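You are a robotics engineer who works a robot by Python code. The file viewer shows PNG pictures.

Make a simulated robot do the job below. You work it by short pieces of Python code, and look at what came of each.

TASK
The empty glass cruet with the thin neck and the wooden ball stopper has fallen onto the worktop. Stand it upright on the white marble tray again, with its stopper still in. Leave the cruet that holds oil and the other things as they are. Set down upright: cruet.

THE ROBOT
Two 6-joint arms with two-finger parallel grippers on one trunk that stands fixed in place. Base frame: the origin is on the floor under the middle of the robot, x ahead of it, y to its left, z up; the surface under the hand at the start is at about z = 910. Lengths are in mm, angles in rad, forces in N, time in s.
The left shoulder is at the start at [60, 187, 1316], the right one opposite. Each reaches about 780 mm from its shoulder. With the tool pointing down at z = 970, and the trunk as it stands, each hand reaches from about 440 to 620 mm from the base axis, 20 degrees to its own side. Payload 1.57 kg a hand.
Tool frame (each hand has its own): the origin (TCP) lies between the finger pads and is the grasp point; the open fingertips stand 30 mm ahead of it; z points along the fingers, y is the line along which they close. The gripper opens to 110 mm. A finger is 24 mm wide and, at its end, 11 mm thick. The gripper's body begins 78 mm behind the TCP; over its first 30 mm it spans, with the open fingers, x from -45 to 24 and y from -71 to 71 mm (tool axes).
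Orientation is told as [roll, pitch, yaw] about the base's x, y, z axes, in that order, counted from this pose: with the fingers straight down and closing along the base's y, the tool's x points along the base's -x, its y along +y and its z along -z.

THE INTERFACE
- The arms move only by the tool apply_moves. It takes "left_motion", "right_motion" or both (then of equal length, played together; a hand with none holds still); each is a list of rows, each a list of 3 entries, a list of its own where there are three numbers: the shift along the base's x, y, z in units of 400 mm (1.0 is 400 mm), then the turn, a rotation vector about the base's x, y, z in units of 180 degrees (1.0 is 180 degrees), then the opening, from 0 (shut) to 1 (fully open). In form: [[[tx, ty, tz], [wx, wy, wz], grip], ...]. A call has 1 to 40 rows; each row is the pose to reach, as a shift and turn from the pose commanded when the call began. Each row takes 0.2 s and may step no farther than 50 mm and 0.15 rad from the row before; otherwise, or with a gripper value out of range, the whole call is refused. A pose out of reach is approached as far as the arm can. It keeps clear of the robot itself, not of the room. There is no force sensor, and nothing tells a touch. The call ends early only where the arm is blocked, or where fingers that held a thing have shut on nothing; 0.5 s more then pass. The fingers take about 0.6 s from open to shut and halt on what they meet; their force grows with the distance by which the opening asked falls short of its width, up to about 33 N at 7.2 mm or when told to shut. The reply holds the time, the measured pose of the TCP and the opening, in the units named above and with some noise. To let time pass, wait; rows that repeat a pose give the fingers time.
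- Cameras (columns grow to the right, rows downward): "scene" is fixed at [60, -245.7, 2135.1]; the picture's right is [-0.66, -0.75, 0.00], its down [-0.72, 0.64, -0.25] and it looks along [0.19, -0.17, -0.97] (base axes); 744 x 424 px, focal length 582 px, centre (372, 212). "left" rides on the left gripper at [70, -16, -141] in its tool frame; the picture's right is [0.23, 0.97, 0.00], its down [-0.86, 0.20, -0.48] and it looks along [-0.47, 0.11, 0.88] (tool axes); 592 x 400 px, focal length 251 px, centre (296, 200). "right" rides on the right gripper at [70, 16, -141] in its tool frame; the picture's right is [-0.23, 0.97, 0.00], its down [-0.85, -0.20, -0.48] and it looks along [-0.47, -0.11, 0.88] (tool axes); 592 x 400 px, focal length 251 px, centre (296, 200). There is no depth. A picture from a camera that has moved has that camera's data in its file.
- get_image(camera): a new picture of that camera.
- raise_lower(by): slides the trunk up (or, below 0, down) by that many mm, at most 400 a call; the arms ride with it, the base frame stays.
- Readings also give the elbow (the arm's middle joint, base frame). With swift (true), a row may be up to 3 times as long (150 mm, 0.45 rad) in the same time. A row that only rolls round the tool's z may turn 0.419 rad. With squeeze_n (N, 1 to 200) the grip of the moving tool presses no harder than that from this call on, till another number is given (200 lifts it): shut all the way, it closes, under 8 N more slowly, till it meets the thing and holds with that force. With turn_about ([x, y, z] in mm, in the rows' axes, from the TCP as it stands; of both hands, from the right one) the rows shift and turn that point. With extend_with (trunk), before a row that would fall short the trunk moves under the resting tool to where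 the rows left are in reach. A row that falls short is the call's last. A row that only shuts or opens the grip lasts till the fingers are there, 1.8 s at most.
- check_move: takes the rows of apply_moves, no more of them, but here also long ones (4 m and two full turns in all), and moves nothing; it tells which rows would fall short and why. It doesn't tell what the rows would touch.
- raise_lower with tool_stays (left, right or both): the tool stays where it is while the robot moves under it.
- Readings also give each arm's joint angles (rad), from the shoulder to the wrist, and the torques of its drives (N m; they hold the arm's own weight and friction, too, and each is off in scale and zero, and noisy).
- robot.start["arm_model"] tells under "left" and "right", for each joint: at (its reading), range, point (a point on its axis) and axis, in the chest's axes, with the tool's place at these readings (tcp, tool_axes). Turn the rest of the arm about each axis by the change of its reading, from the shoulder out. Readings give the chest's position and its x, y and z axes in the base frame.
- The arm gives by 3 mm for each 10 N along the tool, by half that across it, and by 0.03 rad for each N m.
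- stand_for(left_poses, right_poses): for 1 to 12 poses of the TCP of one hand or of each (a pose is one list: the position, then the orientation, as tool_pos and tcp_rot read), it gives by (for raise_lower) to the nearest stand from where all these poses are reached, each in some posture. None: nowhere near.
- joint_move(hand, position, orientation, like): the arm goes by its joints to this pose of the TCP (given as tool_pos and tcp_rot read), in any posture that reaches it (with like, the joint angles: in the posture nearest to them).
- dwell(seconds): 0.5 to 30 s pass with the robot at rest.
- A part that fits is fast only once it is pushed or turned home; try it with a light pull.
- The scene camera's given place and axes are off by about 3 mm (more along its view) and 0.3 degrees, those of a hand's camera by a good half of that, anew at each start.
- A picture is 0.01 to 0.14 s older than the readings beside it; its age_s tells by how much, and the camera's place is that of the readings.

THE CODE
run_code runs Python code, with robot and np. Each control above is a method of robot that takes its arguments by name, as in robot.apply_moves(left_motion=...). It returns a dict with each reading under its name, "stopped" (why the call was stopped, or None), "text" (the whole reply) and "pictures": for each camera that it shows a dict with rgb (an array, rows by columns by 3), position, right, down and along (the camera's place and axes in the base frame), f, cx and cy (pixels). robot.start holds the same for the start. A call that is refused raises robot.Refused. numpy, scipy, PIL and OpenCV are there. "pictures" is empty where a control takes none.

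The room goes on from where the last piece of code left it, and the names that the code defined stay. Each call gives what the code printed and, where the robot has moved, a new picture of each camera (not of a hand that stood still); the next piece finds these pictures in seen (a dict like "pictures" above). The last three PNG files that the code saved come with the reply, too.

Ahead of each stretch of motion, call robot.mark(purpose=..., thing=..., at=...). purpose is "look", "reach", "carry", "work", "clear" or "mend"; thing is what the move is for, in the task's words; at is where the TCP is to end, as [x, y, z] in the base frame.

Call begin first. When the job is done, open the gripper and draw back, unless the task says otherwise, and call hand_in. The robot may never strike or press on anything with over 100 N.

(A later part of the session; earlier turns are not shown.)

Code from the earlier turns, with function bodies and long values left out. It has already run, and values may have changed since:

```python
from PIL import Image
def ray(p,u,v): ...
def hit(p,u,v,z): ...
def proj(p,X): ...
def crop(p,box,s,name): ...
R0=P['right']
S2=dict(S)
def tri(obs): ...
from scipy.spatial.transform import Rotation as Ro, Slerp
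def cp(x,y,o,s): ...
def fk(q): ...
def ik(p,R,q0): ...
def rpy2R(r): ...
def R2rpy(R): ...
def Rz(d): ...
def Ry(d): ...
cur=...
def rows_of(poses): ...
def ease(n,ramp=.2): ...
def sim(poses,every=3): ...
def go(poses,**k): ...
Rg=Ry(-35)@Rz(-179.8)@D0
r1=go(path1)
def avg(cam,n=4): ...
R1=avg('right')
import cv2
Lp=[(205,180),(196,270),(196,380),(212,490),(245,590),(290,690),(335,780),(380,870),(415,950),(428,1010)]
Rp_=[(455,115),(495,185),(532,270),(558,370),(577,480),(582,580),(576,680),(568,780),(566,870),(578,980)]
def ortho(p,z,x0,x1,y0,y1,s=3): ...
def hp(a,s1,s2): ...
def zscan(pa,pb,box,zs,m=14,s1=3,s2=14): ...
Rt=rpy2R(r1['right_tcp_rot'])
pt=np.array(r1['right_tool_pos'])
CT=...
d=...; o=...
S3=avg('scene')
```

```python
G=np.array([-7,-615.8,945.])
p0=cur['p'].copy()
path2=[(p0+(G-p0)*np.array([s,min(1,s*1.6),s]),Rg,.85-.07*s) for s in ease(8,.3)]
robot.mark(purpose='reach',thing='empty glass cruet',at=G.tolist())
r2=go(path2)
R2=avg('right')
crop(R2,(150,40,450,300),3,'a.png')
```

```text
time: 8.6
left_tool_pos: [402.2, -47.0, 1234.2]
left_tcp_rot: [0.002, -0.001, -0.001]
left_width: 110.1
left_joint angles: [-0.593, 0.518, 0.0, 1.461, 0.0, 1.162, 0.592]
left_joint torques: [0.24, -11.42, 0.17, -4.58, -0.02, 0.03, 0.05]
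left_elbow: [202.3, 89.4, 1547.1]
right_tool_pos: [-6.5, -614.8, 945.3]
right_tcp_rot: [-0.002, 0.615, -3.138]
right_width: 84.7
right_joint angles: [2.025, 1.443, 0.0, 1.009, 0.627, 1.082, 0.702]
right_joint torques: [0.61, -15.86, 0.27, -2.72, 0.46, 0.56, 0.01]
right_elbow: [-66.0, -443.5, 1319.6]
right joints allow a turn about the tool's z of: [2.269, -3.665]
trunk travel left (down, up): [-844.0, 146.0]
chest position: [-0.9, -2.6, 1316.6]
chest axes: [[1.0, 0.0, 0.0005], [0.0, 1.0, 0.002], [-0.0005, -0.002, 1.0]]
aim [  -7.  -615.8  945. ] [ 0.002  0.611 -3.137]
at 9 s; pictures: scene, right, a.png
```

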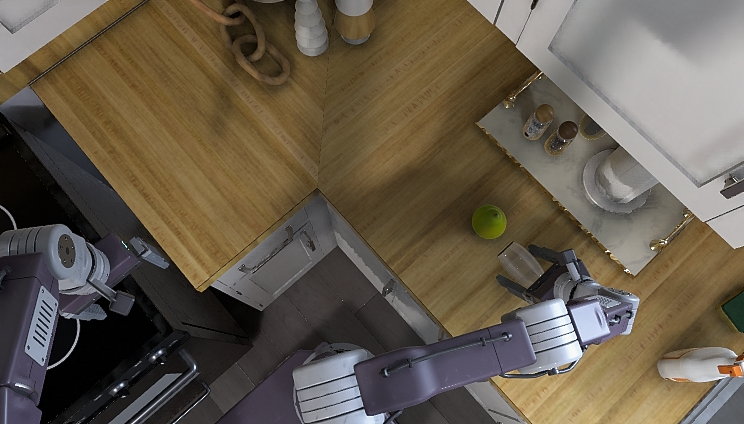

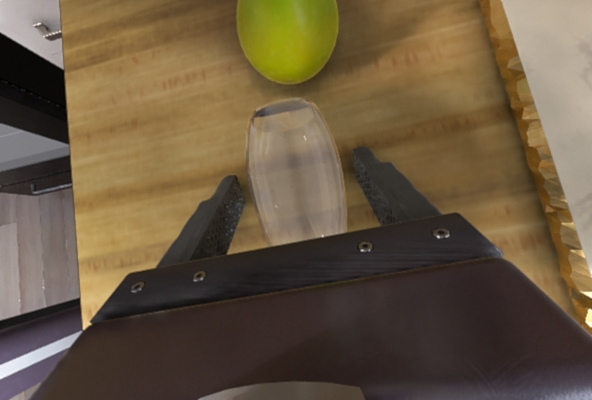

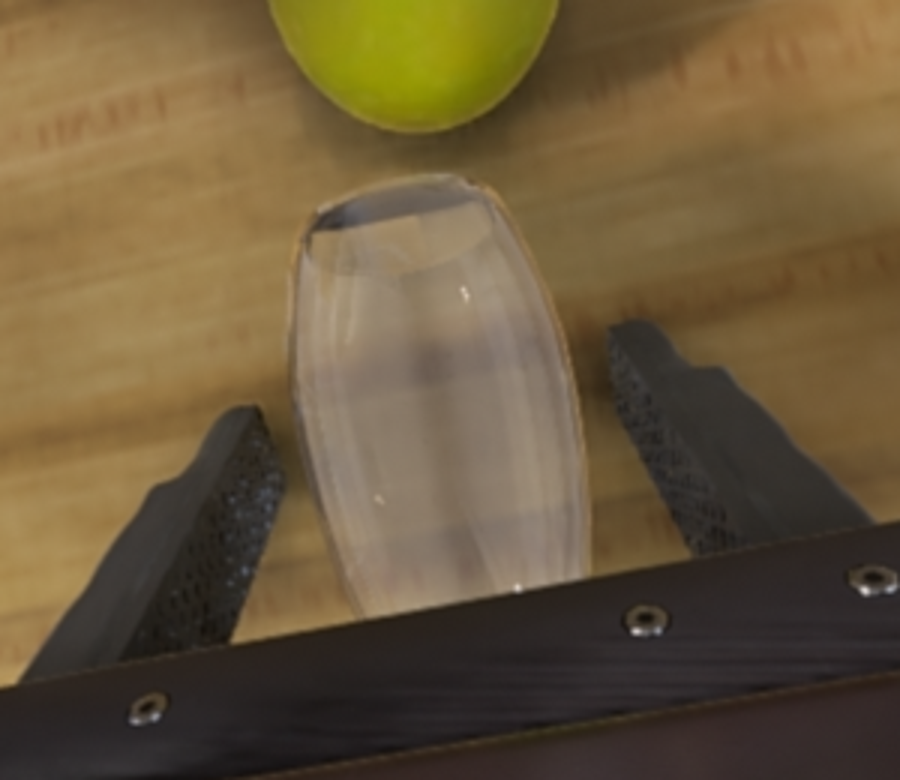

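```python
r3=go([(G,Rg,0.0)],squeeze_n=28)
R3=avg('right')
crop(R3,(150,40,450,300),3,'a.png')
print('top');zscan(R1,R2,(0,80,-730,-690),range(900,922,3),m=8,s1=2,s2=10)
print('top2');zscan(R1,R2,(-10,70,-540,-460),range(900,922,3),m=8,s1=2,s2=10)
def edge(p,z,x0,x1):
    a=ortho(p,z,x0,x1,-790,-740,s=4)[:,:,2].mean(1);g=np.gradient(cv2.GaussianBlur(a,(0,0),2).ravel());return -790+g.argmin()/4
for z in range(915,945,3): print(z,edge(R1,z,-40,30),edge(R2,z,-40,30),edge(R0,z,130,260),edge(S2,z,-40,30)-6.7)
for nm,pts in (('L',[(300,240),(289,300),(290,390),(305,470),(330,550),(355,612)]),('R',[(495,190),(530,245),(560,310),(580,400),(591,490),(591,570)])):
    print(nm,[hit(R2,*cp(*q,(150,40),3),940).round(1)[:2].tolist() for q in pts])
print(tri([(R1,*cp(335,90,(240,70),6)),(R2,*cp(392,177,(150,40),3))]))
o,d=ray(R2,*cp(392,177,(150,40),3));print('top of the foot',[(z,(o+d*(z-o[2])/d[2]).round(1)) for z in (960,965,970)])
```

```text
time: 10.1
left_tool_pos: [402.4, -47.1, 1234.1]
left_tcp_rot: [0.002, -0.001, -0.001]
left_width: 110.1
left_joint angles: [-0.593, 0.518, 0.0, 1.461, 0.0, 1.162, 0.592]
left_joint torques: [-0.01, -11.74, 0.06, -4.2, 0.0, -0.05, -0.02]
left_elbow: [202.3, 89.4, 1547.1]
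right_tool_pos: [-6.5, -614.7, 945.2]
right_tcp_rot: [0.0, 0.612, -3.142]
right_width: 59.3
right_joint angles: [2.025, 1.442, 0.0, 1.012, 0.625, 1.079, 0.702]
right_joint torques: [0.54, -14.8, 0.39, -2.69, 0.35, 0.67, 0.04]
right_elbow: [-66.0, -443.5, 1319.6]
right joints allow a turn about the tool's z of: [2.269, -3.665]
trunk travel left (down, up): [-844.0, 146.0]
chest position: [-0.7, -2.7, 1316.6]
chest axes: [[1.0, 0.0, 0.0004], [0.0, 1.0, 0.0021], [-0.0004, -0.0021, 1.0]]
aim [  -7.  -615.8  945. ] [ 0.002  0.611 -3.137]
top
900 0.909 [ 1.  -0.3]
903 0.937 [ 0.7 -0.7]
906 0.955 [ 0.3 -1. ]
909 0.961 [ 0.  -1.3]
912 0.961 [ 0.  -1.7]
915 0.962 [-0.3 -1.7]
918 0.957 [-0.7 -2. ]
921 0.944 [-1.  -2.3]
top2
900 0.393 [ 1.3 -3.7]
903 0.427 [ 1.  -3.3]
906 0.463 [ 0.7 -2.7]
909 0.499 [ 0. -2.]
912 0.528 [-0.3 -1.3]
915 0.561 [-0.3 -0.3]
918 0.597 [-0.7  0.3]
921 0.632 [-1.   1.3]
915 -784.5 -786.0 -779.5 -782.95
918 -782.5 -783.5 -785.25 -781.7
921 -780.75 -781.0 -783.0 -780.2
924 -779.0 -778.5 -780.5 -778.95
927 -777.25 -776.0 -778.25 -777.7
930 -775.25 -773.5 -775.75 -776.45
933 -773.5 -771.0 -773.5 -775.2
936 -771.75 -768.5 -771.0 -773.7
939 -770.0 -766.0 -768.75 -772.45
942 -768.0 -763.5 -766.25 -771.2
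L [[49.7, -589.9], [36.1, -585.0], [15.1, -581.7], [-3.8, -582.2], [-22.5, -584.8], [-36.9, -588.1]]
R [[50.3, -636.3], [35.8, -641.4], [19.7, -644.8], [-1.0, -645.0], [-20.6, -643.3], [-37.2, -639.8]]
(array([  32.9, -618.6,  985.8]), [array([-0.5, -0.6]), array([0.7, 1. ])])
top of the foot [(960, array([  48.1, -615.8,  960. ])), (965, array([  45.3, -616.3,  965. ])), (970, array([  42.4, -616.8,  970. ]))]
at 10 s; pictures: scene, right, a.png
```

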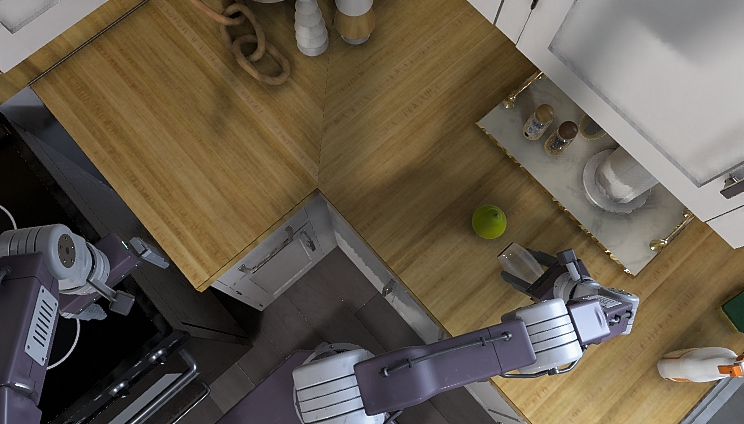

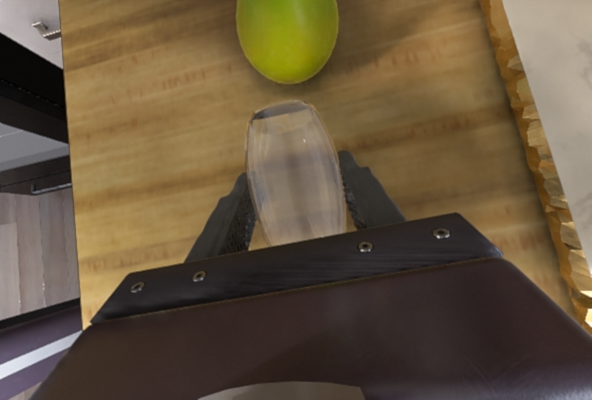

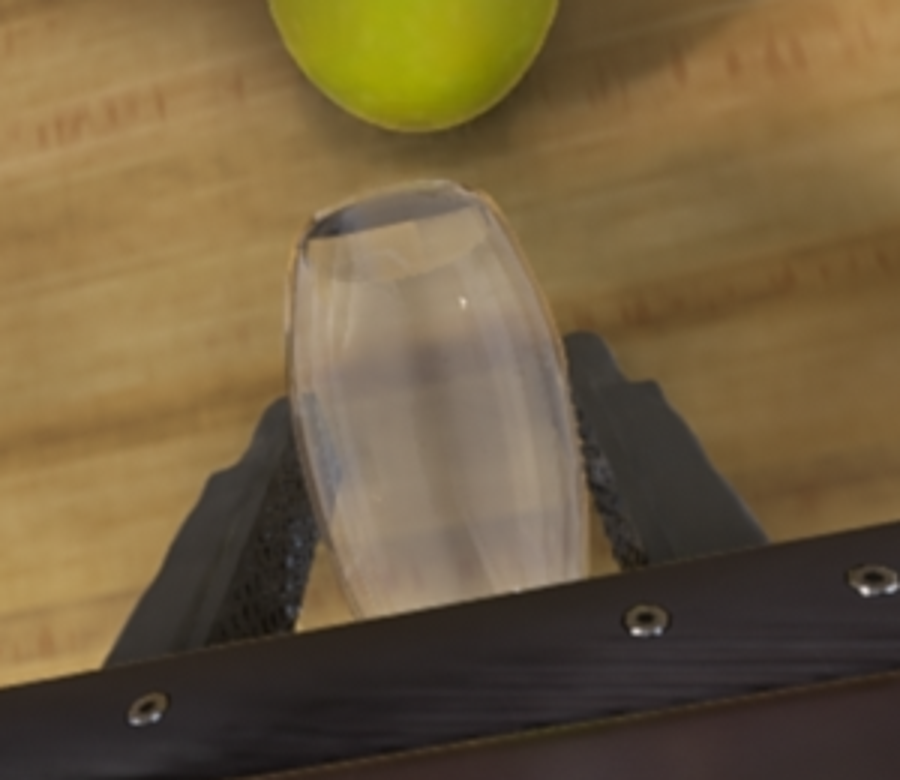

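```python
u0=np.array([-np.cos(np.radians(1.5)),0,-np.sin(np.radians(1.5))]);ut=Rg.T@u0
foot_t=Rg.T@(np.array([44.5,-614.7,941.5])-np.array(r3['right_tool_pos']))
def bez(P_,s):
    P_=[np.array(p,float) for p in P_]
    while len(P_)>1:P_=[a*(1-s)+b*s for a,b in zip(P_,P_[1:])]
    return P_[0]
for yaw in (90,97):
    Rp=Rz(yaw)@Ry(91.5)@Rg
    H=np.array([-100,-813,1010.])
    rv=Ro.from_matrix(Rp@Rg.T).as_rotvec()
    path3=[]
    for s in ease(26,.2):
        w=np.clip((s-.06)/.88,0,1);w=.5*w+.5*(3*w*w-2*w**3)
        path3.append((bez([G,G+[-10,0,130],H+[10,60,50],H],s),Ro.from_rotvec(rv*w).as_matrix()@Rg,0.))
    sim(path3+[(H-[0,0,34],Rp,0)],2)
    print([(round((p+R@foot_t)[2]),round((R@ut)[2],2)) for p,R,g in path3])
    print(robot.check_move(right_motion=rows_of(path3+[(H-[0,0,34],Rp,0)]))['text'])
```

```text
0 [  -7. -616.  947.] [ 2.02  1.46 -0.    0.98  0.62  1.09  0.72] 0.0 [[-65.0, -446.0, 1315.0], [-146.0, -616.0, 1146.0]]
2 [  -9. -616.  960.] [2.02 1.41 0.   1.01 0.62 1.1  0.72] 0.0 [[-65.0, -445.0, 1327.0], [-148.0, -617.0, 1160.0]]
4 [ -13. -621.  984.] [ 2.01  1.31 -0.    1.1   0.6   1.06  0.68] 0.0 [[-61.0, -444.0, 1355.0], [-143.0, -618.0, 1190.0]]
6 [ -21. -632. 1009.] [ 1.98  1.19 -0.    1.21  0.55  0.96  0.59] 0.0 [[-51.0, -441.0, 1390.0], [-129.0, -619.0, 1226.0]]
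8 [ -30. -649. 1027.] [1.95 1.09 0.   1.31 0.51 0.81 0.46] 0.0 [[-39.0, -437.0, 1417.0], [-111.0, -617.0, 1254.0]]
10 [ -42. -669. 1039.] [1.92 1.02 0.   1.4  0.5  0.62 0.28] 0.0 [[-29.0, -432.0, 1436.0], [-93.0, -611.0, 1269.0]]
12 [ -53. -692. 1045.] [ 1.89  0.98  0.    1.49  0.58  0.4  -0.01] 0.0 [[-21.0, -430.0, 1446.0], [-79.0, -603.0, 1270.0]]
14 [ -65. -717. 1046.] [ 1.88  0.99 -0.    1.55  1.06  0.21 -0.71] 0.0 [[-19.0, -432.0, 1443.0], [-72.0, -594.0, 1256.0]]
16 [ -77. -742. 1043.] [ 1.89  1.05 -0.    1.55  2.15  0.22 -2.01] 0.0 [[-23.0, -437.0, 1429.0], [-73.0, -588.0, 1231.0]]
18 [ -86. -767. 1036.] [ 1.91  1.14  0.    1.49  2.48  0.37 -2.54] 0.0 [[-31.0, -445.0, 1404.0], [-81.0, -587.0, 1200.0]]
20 [ -94. -789. 1026.] [ 1.93  1.26 -0.    1.38  2.51  0.48 -2.73] 0.0 [[-39.0, -451.0, 1372.0], [-92.0, -593.0, 1169.0]]
22 [ -98. -805. 1016.] [ 1.94  1.34 -0.    1.25  2.48  0.5  -2.75] 0.0 [[-42.0, -454.0, 1347.0], [-98.0, -602.0, 1150.0]]
24 [-100. -812. 1011.] [ 1.93  1.38 -0.    1.19  2.44  0.48 -2.71] 0.0 [[-42.0, -455.0, 1337.0], [-100.0, -609.0, 1145.0]]
26 [-100. -813.  976.] [ 1.93  1.5  -0.    1.06  2.44  0.47 -2.71] 0.0 [[-42.0, -455.0, 1302.0], [-100.0, -610.0, 1110.0]]
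max step 34.0 0.14366831946322878 0.6996243919877151
[(943, np.float64(-0.03)), (948, np.float64(-0.03)), (957, np.float64(-0.03)), (967, np.float64(-0.02)), (978, np.float64(0.02)), (989, np.float64(0.07)), (997, np.float64(0.14)), (1003, np.float64(0.21)), (1007, np.float64(0.3)), (1010, np.float64(0.38)), (1010, np.float64(0.48)), (1010, np.float64(0.57)), (1008, np.float64(0.66)), (1006, np.float64(0.74)), (1003, np.float64(0.81)), (999, np.float64(0.87)), (995, np.float64(0.92)), (990, np.float64(0.95)), (985, np.float64(0.98)), (980, np.float64(0.99)), (975, np.float64(1.0)), (970, np.float64(1.0)), (965, np.float64(1.0)), (962, np.float64(1.0)), (960, np.float64(1.0)), (959, np.float64(1.0))]
every row is in reach
0 [  -7. -616.  947.] [ 2.02  1.46 -0.    0.98  0.62  1.09  0.72] 0.0 [[-65.0, -446.0, 1315.0], [-146.0, -616.0, 1146.0]]
2 [  -9. -616.  960.] [2.02 1.41 0.   1.01 0.62 1.1  0.72] 0.0 [[-65.0, -445.0, 1327.0], [-148.0, -617.0, 1160.0]]
4 [ -13. -621.  984.] [ 2.01  1.32 -0.    1.1   0.6   1.06  0.68] 0.0 [[-62.0, -444.0, 1355.0], [-143.0, -618.0, 1189.0]]
6 [ -21. -632. 1009.] [ 1.99  1.2  -0.    1.21  0.56  0.96  0.56] 0.0 [[-52.0, -441.0, 1389.0], [-130.0, -618.0, 1225.0]]
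8 [ -30. -649. 1027.] [1.96 1.1  0.   1.31 0.53 0.82 0.4 ] 0.0 [[-42.0, -436.0, 1416.0], [-115.0, -616.0, 1253.0]]
10 [ -42. -669. 1039.] [ 1.93  1.03 -0.    1.4   0.55  0.64  0.18] 0.0 [[-33.0, -431.0, 1435.0], [-100.0, -609.0, 1267.0]]
12 [ -53. -692. 1045.] [ 1.92  0.99 -0.    1.48  0.68  0.43 -0.18] 0.0 [[-27.0, -429.0, 1444.0], [-89.0, -600.0, 1267.0]]
14 [ -65. -717. 1046.] [ 1.92  1.   -0.    1.53  1.16  0.28 -0.89] 0.0 [[-28.0, -430.0, 1440.0], [-86.0, -591.0, 1253.0]]
16 [ -77. -742. 1043.] [ 1.93  1.06 -0.    1.52  1.88  0.3  -1.84] 0.0 [[-34.0, -435.0, 1425.0], [-91.0, -586.0, 1229.0]]
18 [ -86. -767. 1036.] [ 1.96  1.16  0.    1.45  2.17  0.42 -2.34] 0.0 [[-43.0, -442.0, 1398.0], [-102.0, -587.0, 1199.0]]
20 [ -94. -789. 1026.] [ 1.98  1.28 -0.    1.31  2.2   0.51 -2.54] 0.0 [[-52.0, -447.0, 1365.0], [-115.0, -594.0, 1169.0]]
22 [ -98. -805. 1016.] [ 1.98  1.37 -0.    1.17  2.16  0.53 -2.55] 0.0 [[-55.0, -449.0, 1339.0], [-123.0, -604.0, 1150.0]]
24 [-100. -812. 1011.] [ 1.98  1.41  0.    1.1   2.11  0.52 -2.49] 0.0 [[-55.0, -450.0, 1328.0], [-125.0, -611.0, 1145.0]]
26 [-100. -813.  976.] [ 1.98  1.54 -0.    0.96  2.1   0.51 -2.48] 0.0 [[-54.0, -450.0, 1292.0], [-125.0, -612.0, 1110.0]]
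max step 34.0 0.14848216785345494 0.507375507279411
[(943, np.float64(-0.03)), (948, np.float64(-0.03)), (957, np.float64(-0.03)), (967, np.float64(-0.02)), (978, np.float64(0.02)), (989, np.float64(0.07)), (997, np.float64(0.13)), (1004, np.float64(0.21)), (1008, np.float64(0.29)), (1010, np.float64(0.38)), (1011, np.float64(0.47)), (1010, np.float64(0.56)), (1009, np.float64(0.65)), (1006, np.float64(0.73)), (1003, np.float64(0.8)), (999, np.float64(0.87)), (995, np.float64(0.91)), (990, np.float64(0.95)), (986, np.float64(0.98)), (980, np.float64(0.99)), (975, np.float64(1.0)), (970, np.float64(1.0)), (965, np.float64(1.0)), (962, np.float64(1.0)), (960, np.float64(1.0)), (959, np.float64(1.0))]
every row is in reach
at 10 s; pictures: scene
```

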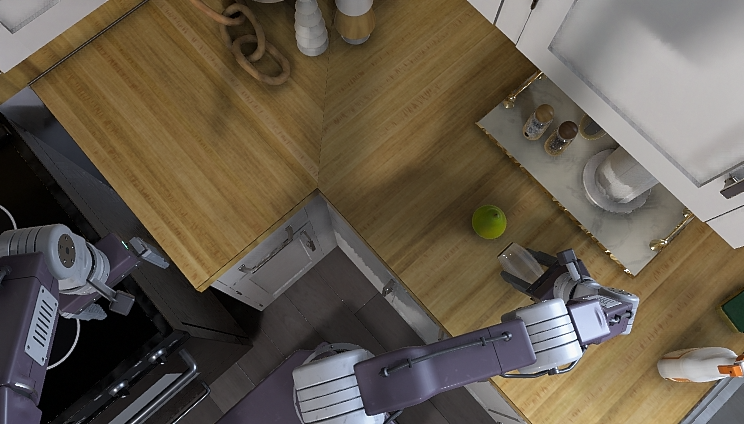

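```python
Rp=Rz(95)@Ry(91.5)@Rg
qa,_=ik(G,Rg,cur['q']);qb,_=ik(H,Rp,[1.98,1.41,0,1.1,2.11,.52,-2.49])
path3=[]
for s in ease(28,.2):
    w=np.clip((s-.05)/.92,0,1);w=.7*w+.3*(3*w*w-2*w**3)
    Rm=Ro.from_matrix(fk(qa+(qb-qa)*w)[1]).as_matrix()
    path3.append((bez([G,G+[-10,0,125],H+[0,70,45],H],s),Rm,0.))
path3[-1]=(H,Rp,0.)
sim(path3,2)
for p,R,g in path3[::2]: print((p+R@foot_t).round(),(R@ut).round(2),(p+R@(foot_t+190*ut)).round(),(p+R@[70,16,-141]).round())
print(ik(H+[-10,110,20],Rp,qb))
print(robot.check_move(right_motion=rows_of(path3))['text'])
```

```text
0 [  -7. -616.  946.] [ 2.02  1.46 -0.    0.98  0.62  1.09  0.72] 0.0 [[-65.0, -446.0, 1315.0], [-146.0, -616.0, 1146.0]]
2 [  -8. -616.  958.] [2.02 1.42 0.   1.01 0.62 1.1  0.72] 0.0 [[-65.0, -445.0, 1325.0], [-148.0, -616.0, 1157.0]]
4 [ -12. -619.  978.] [ 2.04  1.34 -0.    1.11  0.68  1.07  0.56] 0.0 [[-70.0, -441.0, 1347.0], [-155.0, -606.0, 1174.0]]
6 [ -19. -628. 1001.] [2.09 1.26 0.   1.23 0.8  1.02 0.24] 0.0 [[-79.0, -432.0, 1370.0], [-167.0, -588.0, 1190.0]]
8 [ -29. -641. 1019.] [ 2.12  1.21 -0.    1.31  0.94  0.98 -0.12] 0.0 [[-87.0, -424.0, 1384.0], [-177.0, -571.0, 1198.0]]
10 [ -40. -658. 1031.] [ 2.15  1.19  0.    1.38  1.11  0.94 -0.49] 0.0 [[-92.0, -418.0, 1392.0], [-183.0, -557.0, 1200.0]]
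12 [ -51. -678. 1039.] [ 2.16  1.18 -0.    1.42  1.29  0.89 -0.88] 0.0 [[-95.0, -416.0, 1394.0], [-183.0, -548.0, 1196.0]]
14 [ -63. -699. 1042.] [ 2.16  1.18  0.    1.44  1.48  0.85 -1.27] 0.0 [[-94.0, -417.0, 1392.0], [-178.0, -544.0, 1190.0]]
16 [ -74. -722. 1042.] [ 2.14  1.2  -0.    1.45  1.68  0.8  -1.63] 0.0 [[-89.0, -422.0, 1387.0], [-169.0, -547.0, 1182.0]]
18 [ -84. -746. 1038.] [ 2.1   1.23  0.    1.42  1.87  0.74 -1.96] 0.0 [[-82.0, -429.0, 1379.0], [-156.0, -557.0, 1173.0]]
20 [ -92. -769. 1031.] [ 2.05  1.27  0.    1.36  2.03  0.67 -2.24] 0.0 [[-72.0, -437.0, 1367.0], [-142.0, -571.0, 1164.0]]
22 [ -98. -791. 1022.] [ 2.01  1.33 -0.    1.27  2.16  0.59 -2.46] 0.0 [[-61.0, -445.0, 1352.0], [-128.0, -589.0, 1155.0]]
24 [-100. -805. 1015.] [ 1.98  1.37 -0.    1.19  2.23  0.53 -2.58] 0.0 [[-53.0, -450.0, 1340.0], [-118.0, -603.0, 1149.0]]
26 [-100. -812. 1011.] [ 1.97  1.4  -0.    1.13  2.2   0.5  -2.55] 0.0 [[-51.0, -451.0, 1331.0], [-118.0, -610.0, 1145.0]]
27 [-100. -813. 1010.] [ 1.97  1.41 -0.    1.12  2.2   0.5  -2.55] 0.0 [[-51.0, -452.0, 1329.0], [-118.0, -611.0, 1144.0]]
max step 13.14992897722145 0.1391532392594762 0.19469692591140908
[  44. -616.  943.] [-1.   -0.   -0.03] [-146. -616.  938.] [ -31. -632. 1102.]
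[  43. -616.  954.] [-1.   -0.   -0.03] [-147. -616.  949.] [ -32. -632. 1114.]
[  39. -617.  975.] [-1.   -0.05 -0.04] [-151. -628.  968.] [ -38. -620. 1134.]
[  31. -621.  998.] [-0.99 -0.16 -0.03] [-156. -652.  993.] [ -48. -599. 1154.]
[  21. -631. 1012.] [-0.97 -0.25  0.05] [-163. -679. 1021.] [ -58. -579. 1161.]
[   8. -646. 1018.] [-0.93 -0.31  0.19] [-169. -704. 1054.] [ -66. -564. 1156.]
[  -6. -666. 1018.] [-0.88 -0.31  0.37] [-173. -725. 1088.] [ -72. -559. 1141.]
[ -23. -691. 1012.] [-0.78 -0.26  0.57] [-172. -739. 1119.] [ -76. -562. 1120.]
[ -41. -718. 1003.] [-0.65 -0.18  0.74] [-164. -751. 1144.] [ -81. -574. 1098.]
[ -60. -746.  993.] [-0.48 -0.09  0.87] [-151. -764. 1159.] [ -86. -592. 1076.]
[ -77. -772.  983.] [-0.29 -0.04  0.95] [-133. -779. 1164.] [ -91. -613. 1058.]
[ -91. -795.  972.] [-0.12 -0.01  0.99] [-114. -797. 1161.] [ -96. -634. 1043.]
[ -99. -810.  964.] [-0.01 -0.    1.  ] [-101. -810. 1154.] [ -98. -648. 1034.]
[-100. -817.  960.] [ 0. -0.  1.] [-100. -817. 1150.] [ -98. -655. 1030.]
(array([ 2.109,  1.154,  0.   ,  1.751,  2.395,  0.801, -2.954]), np.float64(9.988987651010915e-13))
every row is in reach
at 10 s; pictures: scene
```

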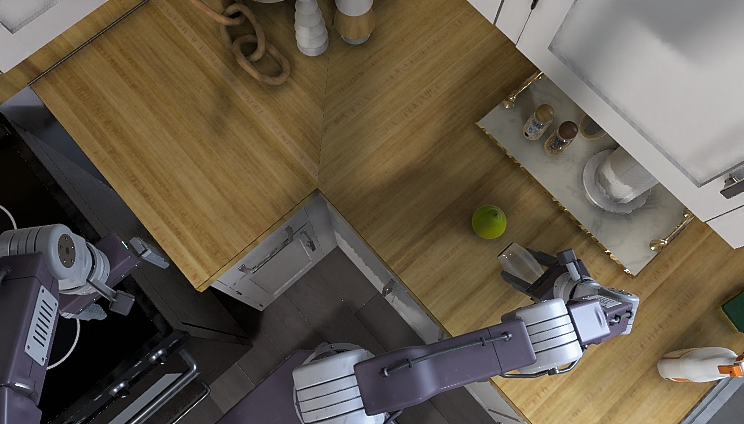

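```python
ss=ease(28,.2)
path3b=[(p,Ry(12*np.sin(np.pi*np.clip((s-.015)/.7,0,1)))@R,g) for (p,R,g),s in zip(path3,ss)]
sim(path3b,4)
print([round(float((R@ut)[2]),2) for p,R,g in path3b])
robot.mark(purpose='carry',thing='empty glass cruet',at=[-100,-813,975])
r4=go(path3b)
R4=avg('right');S4=avg('scene')
crop(R4,(150,40,450,300),3,'a.png')
crop(S4,(570,140,720,290),7,'b.png')
```

```text
0 [  -7. -616.  946.] [ 2.02  1.46 -0.    0.98  0.62  1.09  0.72] 0.0 [[-65.0, -446.0, 1315.0], [-146.0, -616.0, 1146.0]]
4 [ -12. -619.  978.] [2.01 1.29 0.   1.19 0.64 0.97 0.58] 0.0 [[-62.0, -443.0, 1362.0], [-139.0, -606.0, 1185.0]]
8 [ -29. -641. 1019.] [ 2.05  1.09  0.    1.48  0.91  0.75 -0.12] 0.0 [[-64.0, -425.0, 1417.0], [-140.0, -571.0, 1223.0]]
12 [ -51. -678. 1039.] [ 2.1   1.07  0.    1.56  1.35  0.69 -1.01] 0.0 [[-75.0, -417.0, 1422.0], [-151.0, -548.0, 1219.0]]
16 [ -74. -722. 1042.] [ 2.12  1.17  0.    1.49  1.74  0.74 -1.72] 0.0 [[-83.0, -423.0, 1396.0], [-158.0, -547.0, 1188.0]]
20 [ -92. -769. 1031.] [ 2.05  1.27  0.    1.36  2.03  0.67 -2.24] 0.0 [[-72.0, -437.0, 1367.0], [-142.0, -571.0, 1164.0]]
24 [-100. -805. 1015.] [ 1.98  1.37  0.    1.19  2.23  0.53 -2.58] 0.0 [[-53.0, -450.0, 1340.0], [-118.0, -603.0, 1149.0]]
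27 [-100. -813. 1010.] [ 1.97  1.41 -0.    1.12  2.2   0.5  -2.55] 0.0 [[-51.0, -452.0, 1329.0], [-118.0, -611.0, 1144.0]]
max step 13.14992897722145 0.13969888628412597 0.22825687566465858
[-0.03, -0.03, -0.01, 0.01, 0.04, 0.07, 0.12, 0.17, 0.23, 0.3, 0.38, 0.45, 0.53, 0.61, 0.67, 0.73, 0.79, 0.83, 0.87, 0.92, 0.95, 0.98, 0.99, 1.0, 1.0, 1.0, 1.0, 1.0]
time: 16.0
left_tool_pos: [402.3, -47.2, 1234.1]
left_tcp_rot: [0.002, -0.001, -0.001]
left_width: 110.1
left_joint angles: [-0.592, 0.518, 0.0, 1.461, 0.0, 1.162, 0.59]
left_joint torques: [0.0, -11.78, 0.17, -4.09, 0.0, -0.02, -0.06]
left_elbow: [202.3, 89.4, 1547.1]
right_tool_pos: [-101.0, -811.5, 1010.0]
right_tcp_rot: [0.003, -0.987, -1.484]
right_width: 59.3
right_joint angles: [1.974, 1.386, 0.0, 1.161, 2.222, 0.52, -2.578]
right_joint torques: [0.0, -16.8, 0.05, -4.01, 0.43, 1.16, 0.04]
right_elbow: [-53.8, -451.6, 1332.5]
right joints allow a turn about the tool's z of: [5.585, -0.349]
trunk travel left (down, up): [-844.0, 146.0]
chest position: [-0.9, -3.1, 1316.6]
chest axes: [[1.0, 0.0, 0.0005], [0.0, 1.0, 0.0024], [-0.0005, -0.0024, 1.0]]
aim [-100. -813. 1010.] [-0.005 -0.986 -1.477]
at 16 s; pictures: scene, right, a.png, b.png
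```

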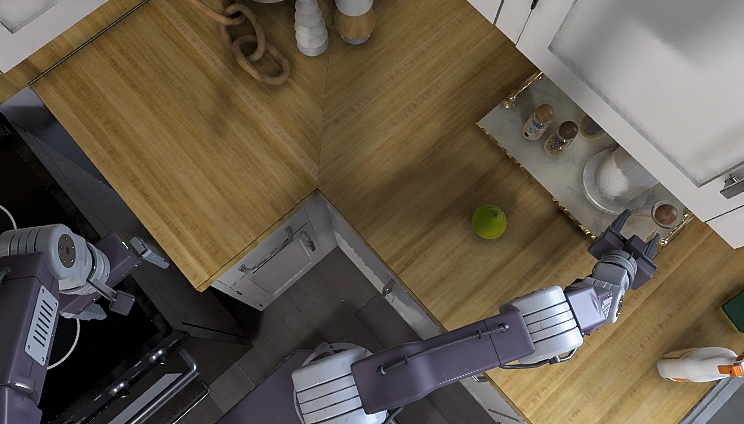

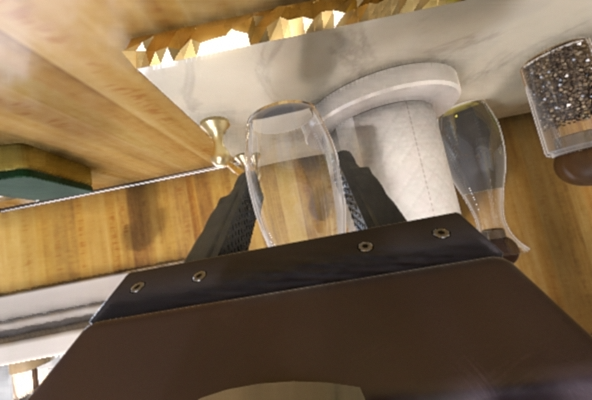

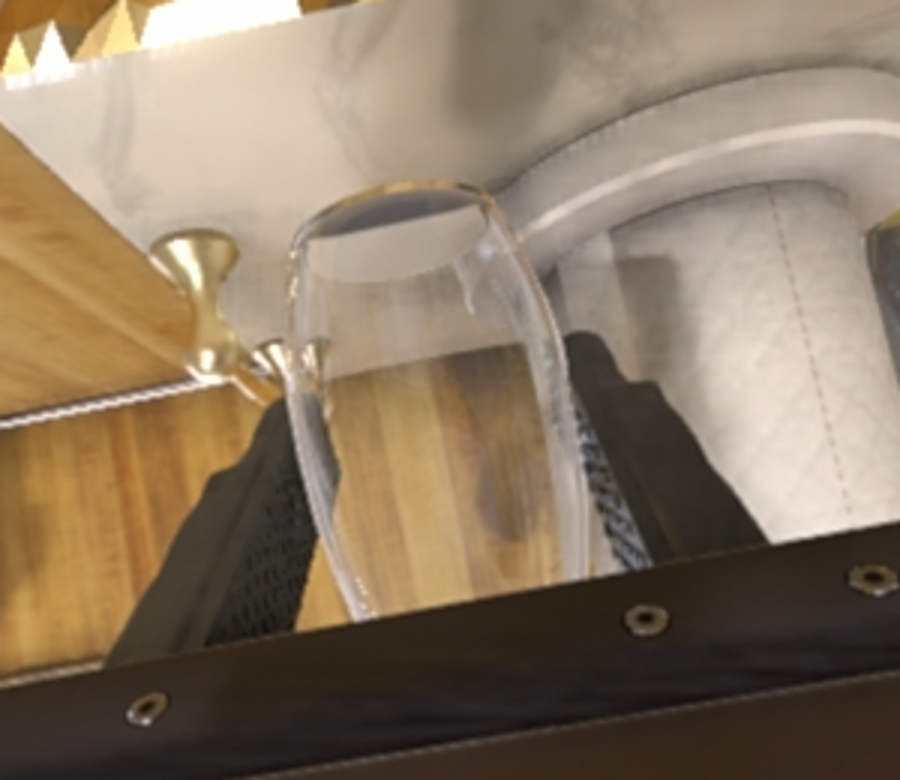

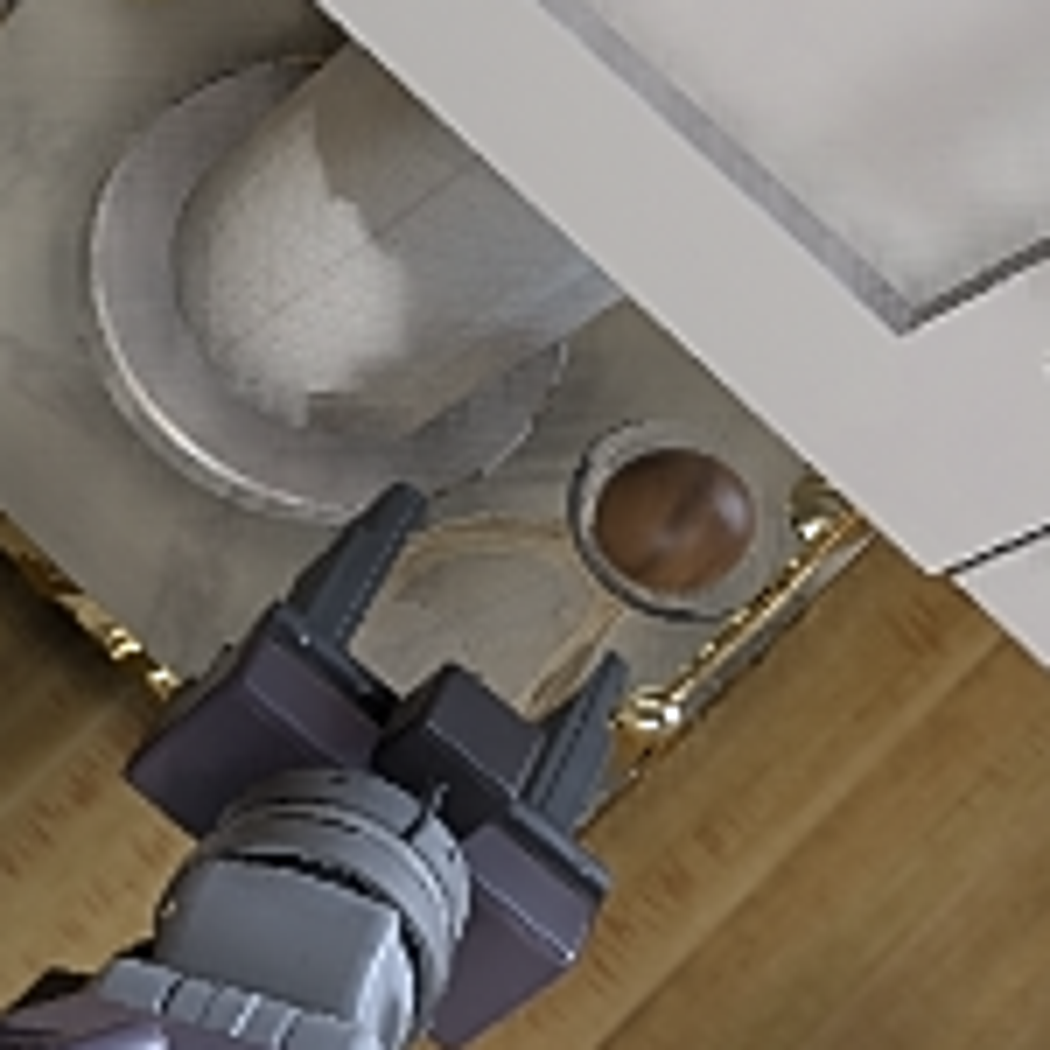

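```python
Rt=rpy2R(r4['right_tcp_rot']);pt=np.array(r4['right_tool_pos'])
print('foot',pt+Rt@foot_t,'ball pred',pt+Rt@(foot_t+171*ut))
print('ball seen',hit(S4,666.4,214.3,1130))
for s,q in ((1,(412,492)),(-1,(618,658))):
    X=pt+Rt@np.array([-11,s*34,29]);print(X,hit(S4,*cp(*q,(570,140),7),X[2])-X)
for z in range(920,932,2): print(z,edge(R1,z,-40,30),edge(R2,z,-40,30),edge(R4,z,-40,10),hit(R4,*cp(150,58,(150,40),3),z).round(1),hit(R4,*cp(80,195,(150,40),3),z).round(1))
print(tri([(R4,*cp(213,358,(150,40),3)),(S2,*(np.array(cp(655,712,(570,140),7))+[4,0]))]))
Image.fromarray(np.clip(np.vstack([ortho(R4,925,-200,60,-900,-740),ortho(R1,925,-200,60,-900,-740)]),0,255).astype(np.uint8)).save('a.png')
```

```text
foot [-100.325 -816.539  959.119] ball pred [-101.116 -816.457 1130.117]
ball seen [ -95.479 -808.957 1130.   ]
[ -64.426 -838.606 1003.25 ] [ 4.955  8.703 -0.   ]
[-132.155 -844.671 1003.137] [0.951 7.395 0.   ]
920 -781.5 -781.75 -782.0 [-143.3 -796.   920. ] [-181.1 -839.7  920. ]
922 -780.25 -780.0 -779.75 [-142.5 -793.5  922. ] [-179.6 -836.3  922. ]
924 -779.0 -778.5 -788.25 [-141.7 -790.9  924. ] [-178.1 -833.   924. ]
926 -777.75 -776.75 -785.75 [-140.9 -788.3  926. ] [-176.6 -829.6  926. ]
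928 -776.5 -775.0 -783.25 [-140.1 -785.7  928. ] [-175.1 -826.2  928. ]
930 -775.25 -773.5 -780.75 [-139.3 -783.1  930. ] [-173.7 -822.8  930. ]
(array([-160.4, -860.1,  963.8]), [array([-1. ,  0.2]), array([-0.3, -0.4])])
at 16 s; pictures: a.png
```

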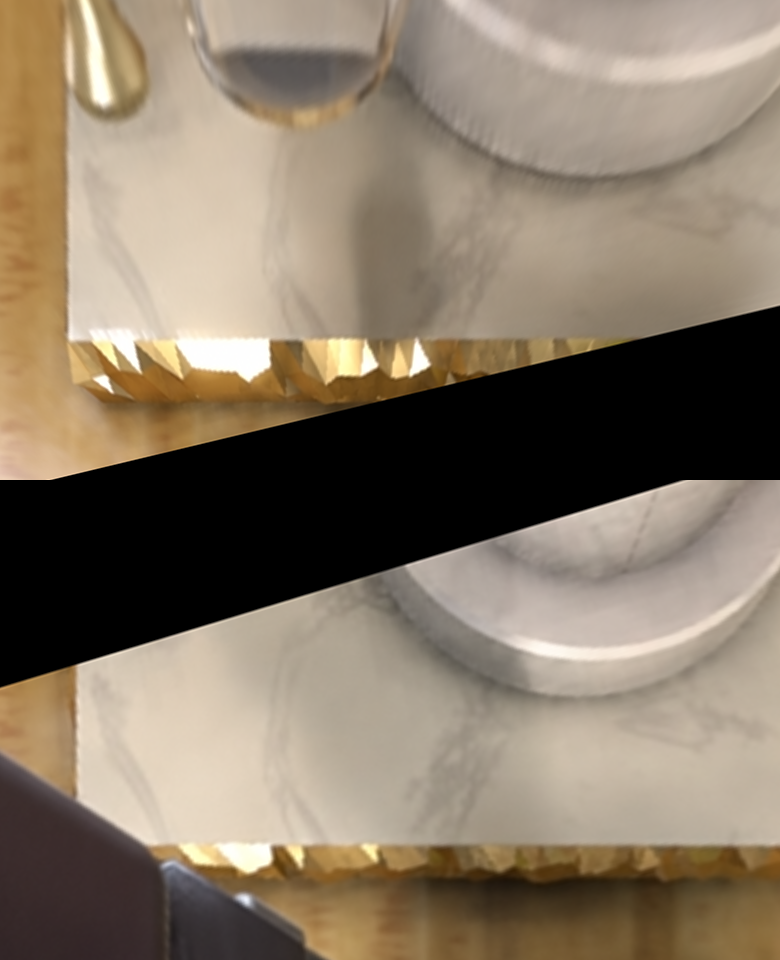

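```python
p0=cur['p'].copy();T1=np.array([-101,-818,983.])
r5=go([(p0+(T1-p0)*s,Rp,0.) for s in ease(5,.35)])
R5=avg('right')
crop(R5,(150,40,450,300),3,'a.png')
print(R4['position'],R5['position'],R4['along'],R5['along'])
def edge2(p,z,x0,x1):
    o=ortho(p,z,x0,x1,-810,-760,s=8);a=(o[:,:,2]/(o[:,:,0]+1)).mean(1);g=np.gradient(cv2.GaussianBlur(a,(0,0),3).ravel());return -810+g.argmin()/8
for z in range(920,938,2): print(z,edge2(R4,z,-45,-10),edge2(R5,z,-45,-10))
```

```text
time: 17.3
left_tool_pos: [402.3, -46.9, 1234.2]
left_tcp_rot: [0.002, -0.001, -0.001]
left_width: 110.1
left_joint angles: [-0.592, 0.518, 0.0, 1.461, 0.0, 1.162, 0.59]
left_joint torques: [-0.27, -10.97, -0.34, -4.14, -0.01, -0.04, -0.01]
left_elbow: [202.3, 89.4, 1547.1]
right_tool_pos: [-101.4, -816.8, 984.7]
right_tcp_rot: [0.006, -0.987, -1.485]
right_width: 59.3
right_joint angles: [1.97, 1.492, 0.0, 1.028, 2.189, 0.504, -2.536]
right_joint torques: [0.13, -15.66, 0.1, -3.78, 0.29, 0.91, -0.01]
right_elbow: [-50.7, -450.5, 1303.2]
right joints allow a turn about the tool's z of: [5.411, -0.349]
trunk travel left (down, up): [-844.0, 146.0]
chest position: [-0.8, -2.8, 1316.7]
chest axes: [[1.0, 0.0, 0.0005], [0.0, 1.0, 0.0022], [-0.0005, -0.0022, 1.0]]
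aim [-101. -818.  983.] [-0.005 -0.986 -1.477]
[ -99.1 -652.8 1030.4] [ -99.1 -658.6 1005.1] [-0.021 -0.995 -0.096] [-0.021 -0.995 -0.094]
920 -793.25 -765.875
922 -790.75 -794.25
924 -788.25 -791.0
926 -785.625 -787.75
928 -783.125 -784.5
930 -780.625 -781.25
932 -778.125 -778.0
934 -771.125 -774.75
936 -773.0 -771.5
at 17 s; pictures: scene, right, a.png
```

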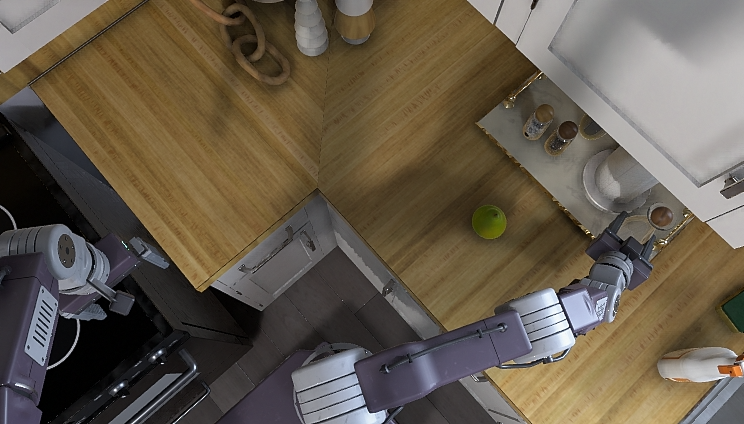

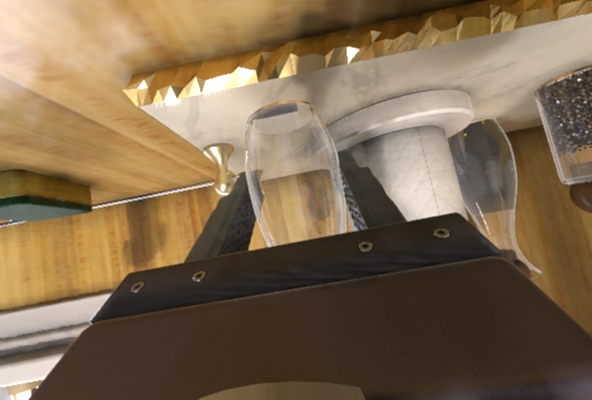

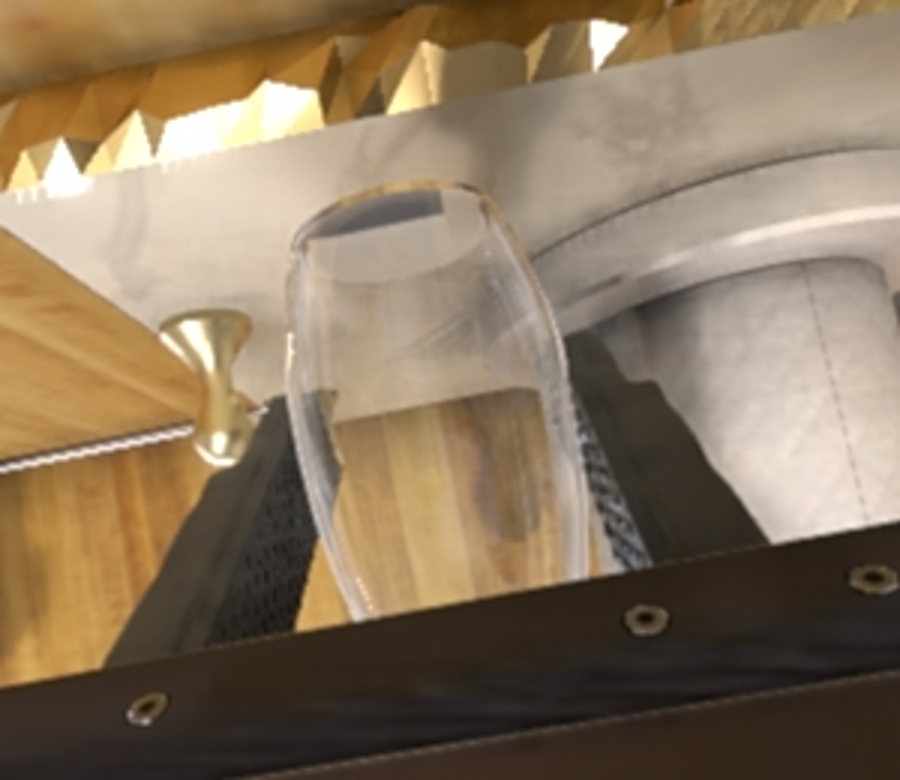

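```python
robot.mark(purpose='carry',thing='empty glass cruet',at=[-101,-818,980])
r6=go([(T1-[0,0,d],Rp,0.) for d in (2,3.5)])
R6=avg('right')
crop(R6,(150,40,450,300),3,'a.png')
for z in range(926,938,2): print(z,edge2(R4,z,-45,-10),edge2(R5,z,-45,-10),edge2(R6,z,-45,-10))
```

```text
time: 17.8
left_tool_pos: [403.9, -44.8, 1235.1]
left_tcp_rot: [0.001, -0.001, 0.001]
left_width: 110.1
left_joint angles: [-0.593, 0.52, 0.0, 1.461, 0.0, 1.162, 0.592]
left_joint torques: [-0.33, -11.0, -0.22, -4.83, -0.02, 0.13, 0.01]
left_elbow: [202.3, 89.4, 1547.1]
right_tool_pos: [-101.6, -816.5, 984.6]
right_tcp_rot: [0.01, -0.996, -1.488]
right_width: 59.3
right_joint angles: [1.974, 1.504, 0.0, 1.009, 2.176, 0.508, -2.522]
right_joint torques: [0.56, -11.48, 0.12, -1.51, -0.23, -0.46, -0.09]
right_elbow: [-52.0, -451.9, 1298.5]
right joints allow a turn about the tool's z of: [5.411, -0.349]
trunk travel left (down, up): [-844.0, 146.0]
chest position: [-0.6, -0.7, 1315.6]
chest axes: [[1.0, 0.0001, 0.0001], [-0.0001, 1.0, 0.0007], [-0.0001, -0.0007, 1.0]]
aim [-101.  -818.   979.5] [-0.005 -0.986 -1.477]
926 -785.625 -787.75 -786.625
928 -783.125 -784.5 -783.25
930 -780.625 -781.25 -780.0
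932 -778.125 -778.0 -776.75
934 -771.125 -774.75 -773.375
936 -773.0 -771.5 -770.125
at 18 s; pictures: scene, a.png
```

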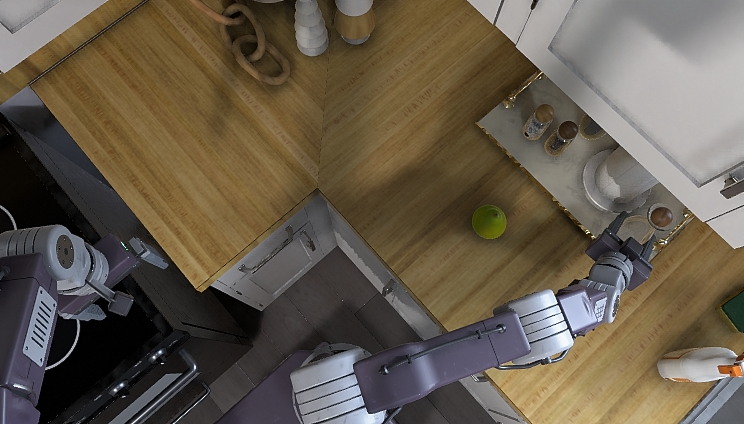

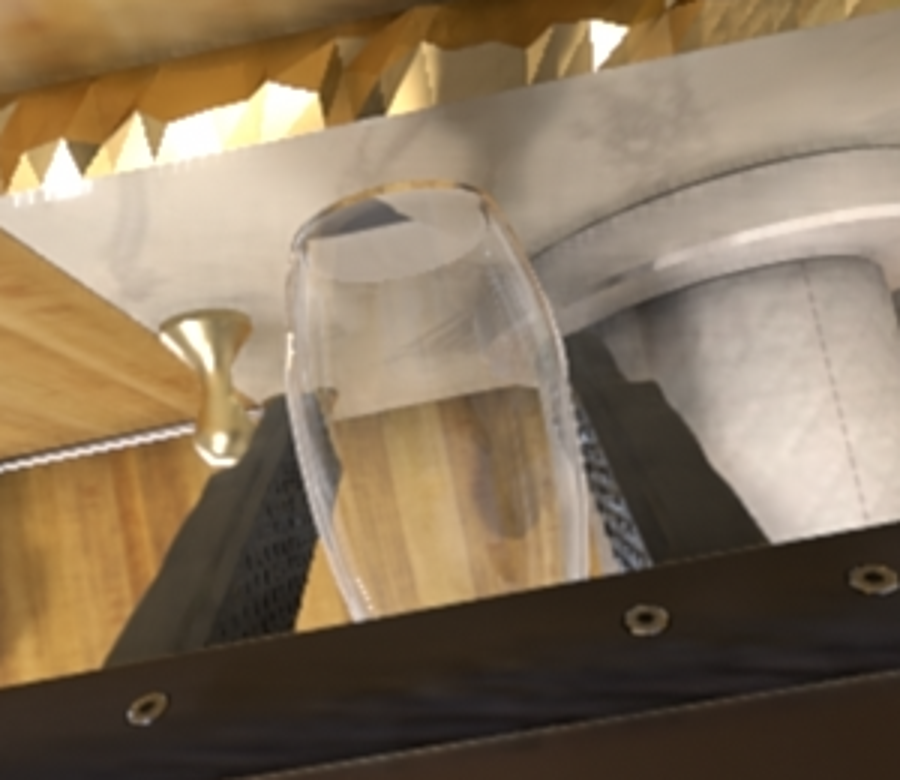

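```python
T2=np.array([-101,-818,983.5]);E=T2+np.array([-10,115,45])
robot.mark(purpose='clear',thing='empty glass cruet',at=E.tolist())
r7=go([(T2,Rp,0.),(T2,Rp,.73)])
path5=[(bez([T2,T2+[-5,60,14],E],s),Rp,.73+.2*np.clip((s-.55)/.45,0,1)) for s in ease(8,.3)]
sim(path5,2)
```

```text
time: 18.8
left_tool_pos: [404.0, -46.2, 1233.9]
left_tcp_rot: [0.002, -0.001, 0.001]
left_width: 110.1
left_joint angles: [-0.592, 0.518, 0.0, 1.461, 0.0, 1.162, 0.592]
left_joint torques: [-0.1, -11.19, -0.38, -4.26, -0.01, 0.07, 0.01]
left_elbow: [202.3, 89.4, 1547.1]
right_tool_pos: [-101.3, -816.5, 983.0]
right_tcp_rot: [0.001, -0.987, -1.483]
right_width: 80.5
right_joint angles: [1.972, 1.496, 0.0, 1.021, 2.18, 0.501, -2.527]
right_joint torques: [0.35, -16.64, 0.08, -3.71, 0.34, 0.98, 0.01]
right_elbow: [-53.1, -450.8, 1303.7]
right joints allow a turn about the tool's z of: [5.411, -0.349]
trunk travel left (down, up): [-844.0, 146.0]
chest position: [-1.3, -3.4, 1315.0]
chest axes: [[1.0, 0.0, 0.0005], [0.0, 1.0, 0.002], [-0.0005, -0.002, 1.0]]
aim [-101.  -818.   983.5] [-0.005 -0.986 -1.477]
0 [-101. -814.  985.] [ 1.97  1.5   0.    1.02  2.19  0.5  -2.54] 0.0 [[-52.0, -451.0, 1303.0], [-119.0, -612.0, 1119.0]]
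2 [-104. -780.  994.] [ 2.01  1.38  0.    1.29  2.32  0.61 -2.73] 0.0 [[-61.0, -447.0, 1337.0], [-122.0, -578.0, 1128.0]]
4 [-108. -739. 1010.] [ 2.06  1.26 -0.    1.55  2.39  0.72 -2.87] 0.0 [[-72.0, -436.0, 1371.0], [-125.0, -537.0, 1144.0]]
6 [-111. -707. 1026.] [ 2.11  1.17 -0.    1.72  2.39  0.79 -2.95] 0.0 [[-81.0, -424.0, 1396.0], [-128.0, -505.0, 1160.0]]
7 [-111. -703. 1028.] [ 2.11  1.16  0.    1.75  2.39  0.8  -2.95] 0.0 [[-82.0, -422.0, 1399.0], [-129.0, -501.0, 1163.0]]
max step 22.06883306383487 0 0.15442225552014732
at 19 s; pictures: scene, right
```

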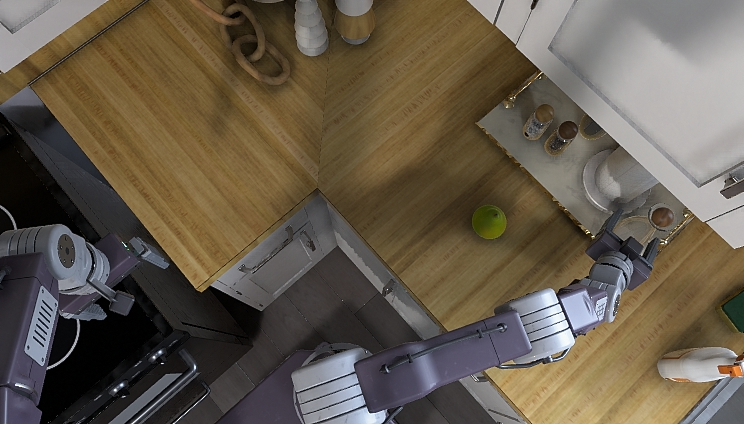

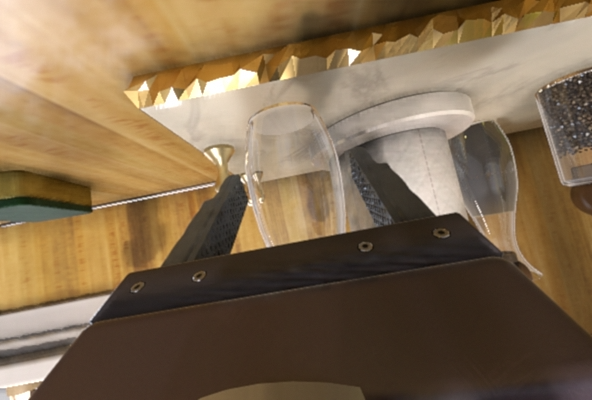

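```python
E=T2+np.array([-11,130,60])
path5=[(bez([T2,T2+[-5,65,18],E],s),Rz(95)@Ry(91.5-8*s)@Rg,.73+.27*np.clip((s-.45)/.55,0,1)) for s in ease(9,.3)]
sim(path5,2)
robot.mark(purpose='clear',thing='empty glass cruet',at=E.tolist())
r8=go(path5)
S8=avg('scene')
crop(S8,(460,50,744,330),4,'a.png')
```

```text
0 [-101. -814.  985.] [ 1.97  1.5  -0.    1.02  2.18  0.49 -2.52] 0.0 [[-51.0, -452.0, 1303.0], [-119.0, -613.0, 1119.0]]
2 [-104. -784.  995.] [ 2.    1.37  0.    1.25  2.26  0.54 -2.66] 0.0 [[-58.0, -448.0, 1338.0], [-121.0, -587.0, 1136.0]]
4 [-107. -743. 1012.] [ 2.04  1.23 -0.    1.51  2.31  0.59 -2.77] 0.0 [[-66.0, -437.0, 1381.0], [-124.0, -552.0, 1162.0]]
6 [-111. -703. 1034.] [ 2.08  1.09 -0.    1.73  2.3   0.61 -2.82] 0.0 [[-72.0, -421.0, 1419.0], [-127.0, -519.0, 1192.0]]
8 [-112. -688. 1044.] [ 2.1   1.03  0.    1.8   2.29  0.61 -2.83] 0.0 [[-73.0, -413.0, 1433.0], [-128.0, -507.0, 1204.0]]
max step 23.202985466134063 0.02204626423571799 0.1423388941513175
time: 21.2
left_tool_pos: [403.5, -46.5, 1234.6]
left_tcp_rot: [0.002, -0.001, -0.001]
left_width: 110.1
left_joint angles: [-0.593, 0.52, 0.0, 1.459, 0.0, 1.162, 0.592]
left_joint torques: [0.36, -11.79, 0.15, -4.24, -0.02, -0.02, -0.04]
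left_elbow: [202.3, 89.4, 1547.1]
right_tool_pos: [-113.0, -686.3, 1043.6]
right_tcp_rot: [-0.005, -0.849, -1.477]
right_width: 108.4
right_joint angles: [2.108, 1.018, 0.0, 1.826, 2.3, 0.625, -2.852]
right_joint torques: [0.35, -13.76, 0.12, -2.16, 0.02, 1.01, 0.01]
right_elbow: [-72.8, -412.8, 1437.2]
right joints allow a turn about the tool's z of: [5.76, -0.175]
trunk travel left (down, up): [-844.0, 146.0]
chest position: [-1.3, -3.3, 1315.0]
chest axes: [[1.0, 0.0, 0.0005], [0.0, 1.0, 0.002], [-0.0005, -0.002, 1.0]]
aim [-112.  -688.  1043.5] [-0.004 -0.846 -1.478]
at 21 s; pictures: scene, right, a.png
```

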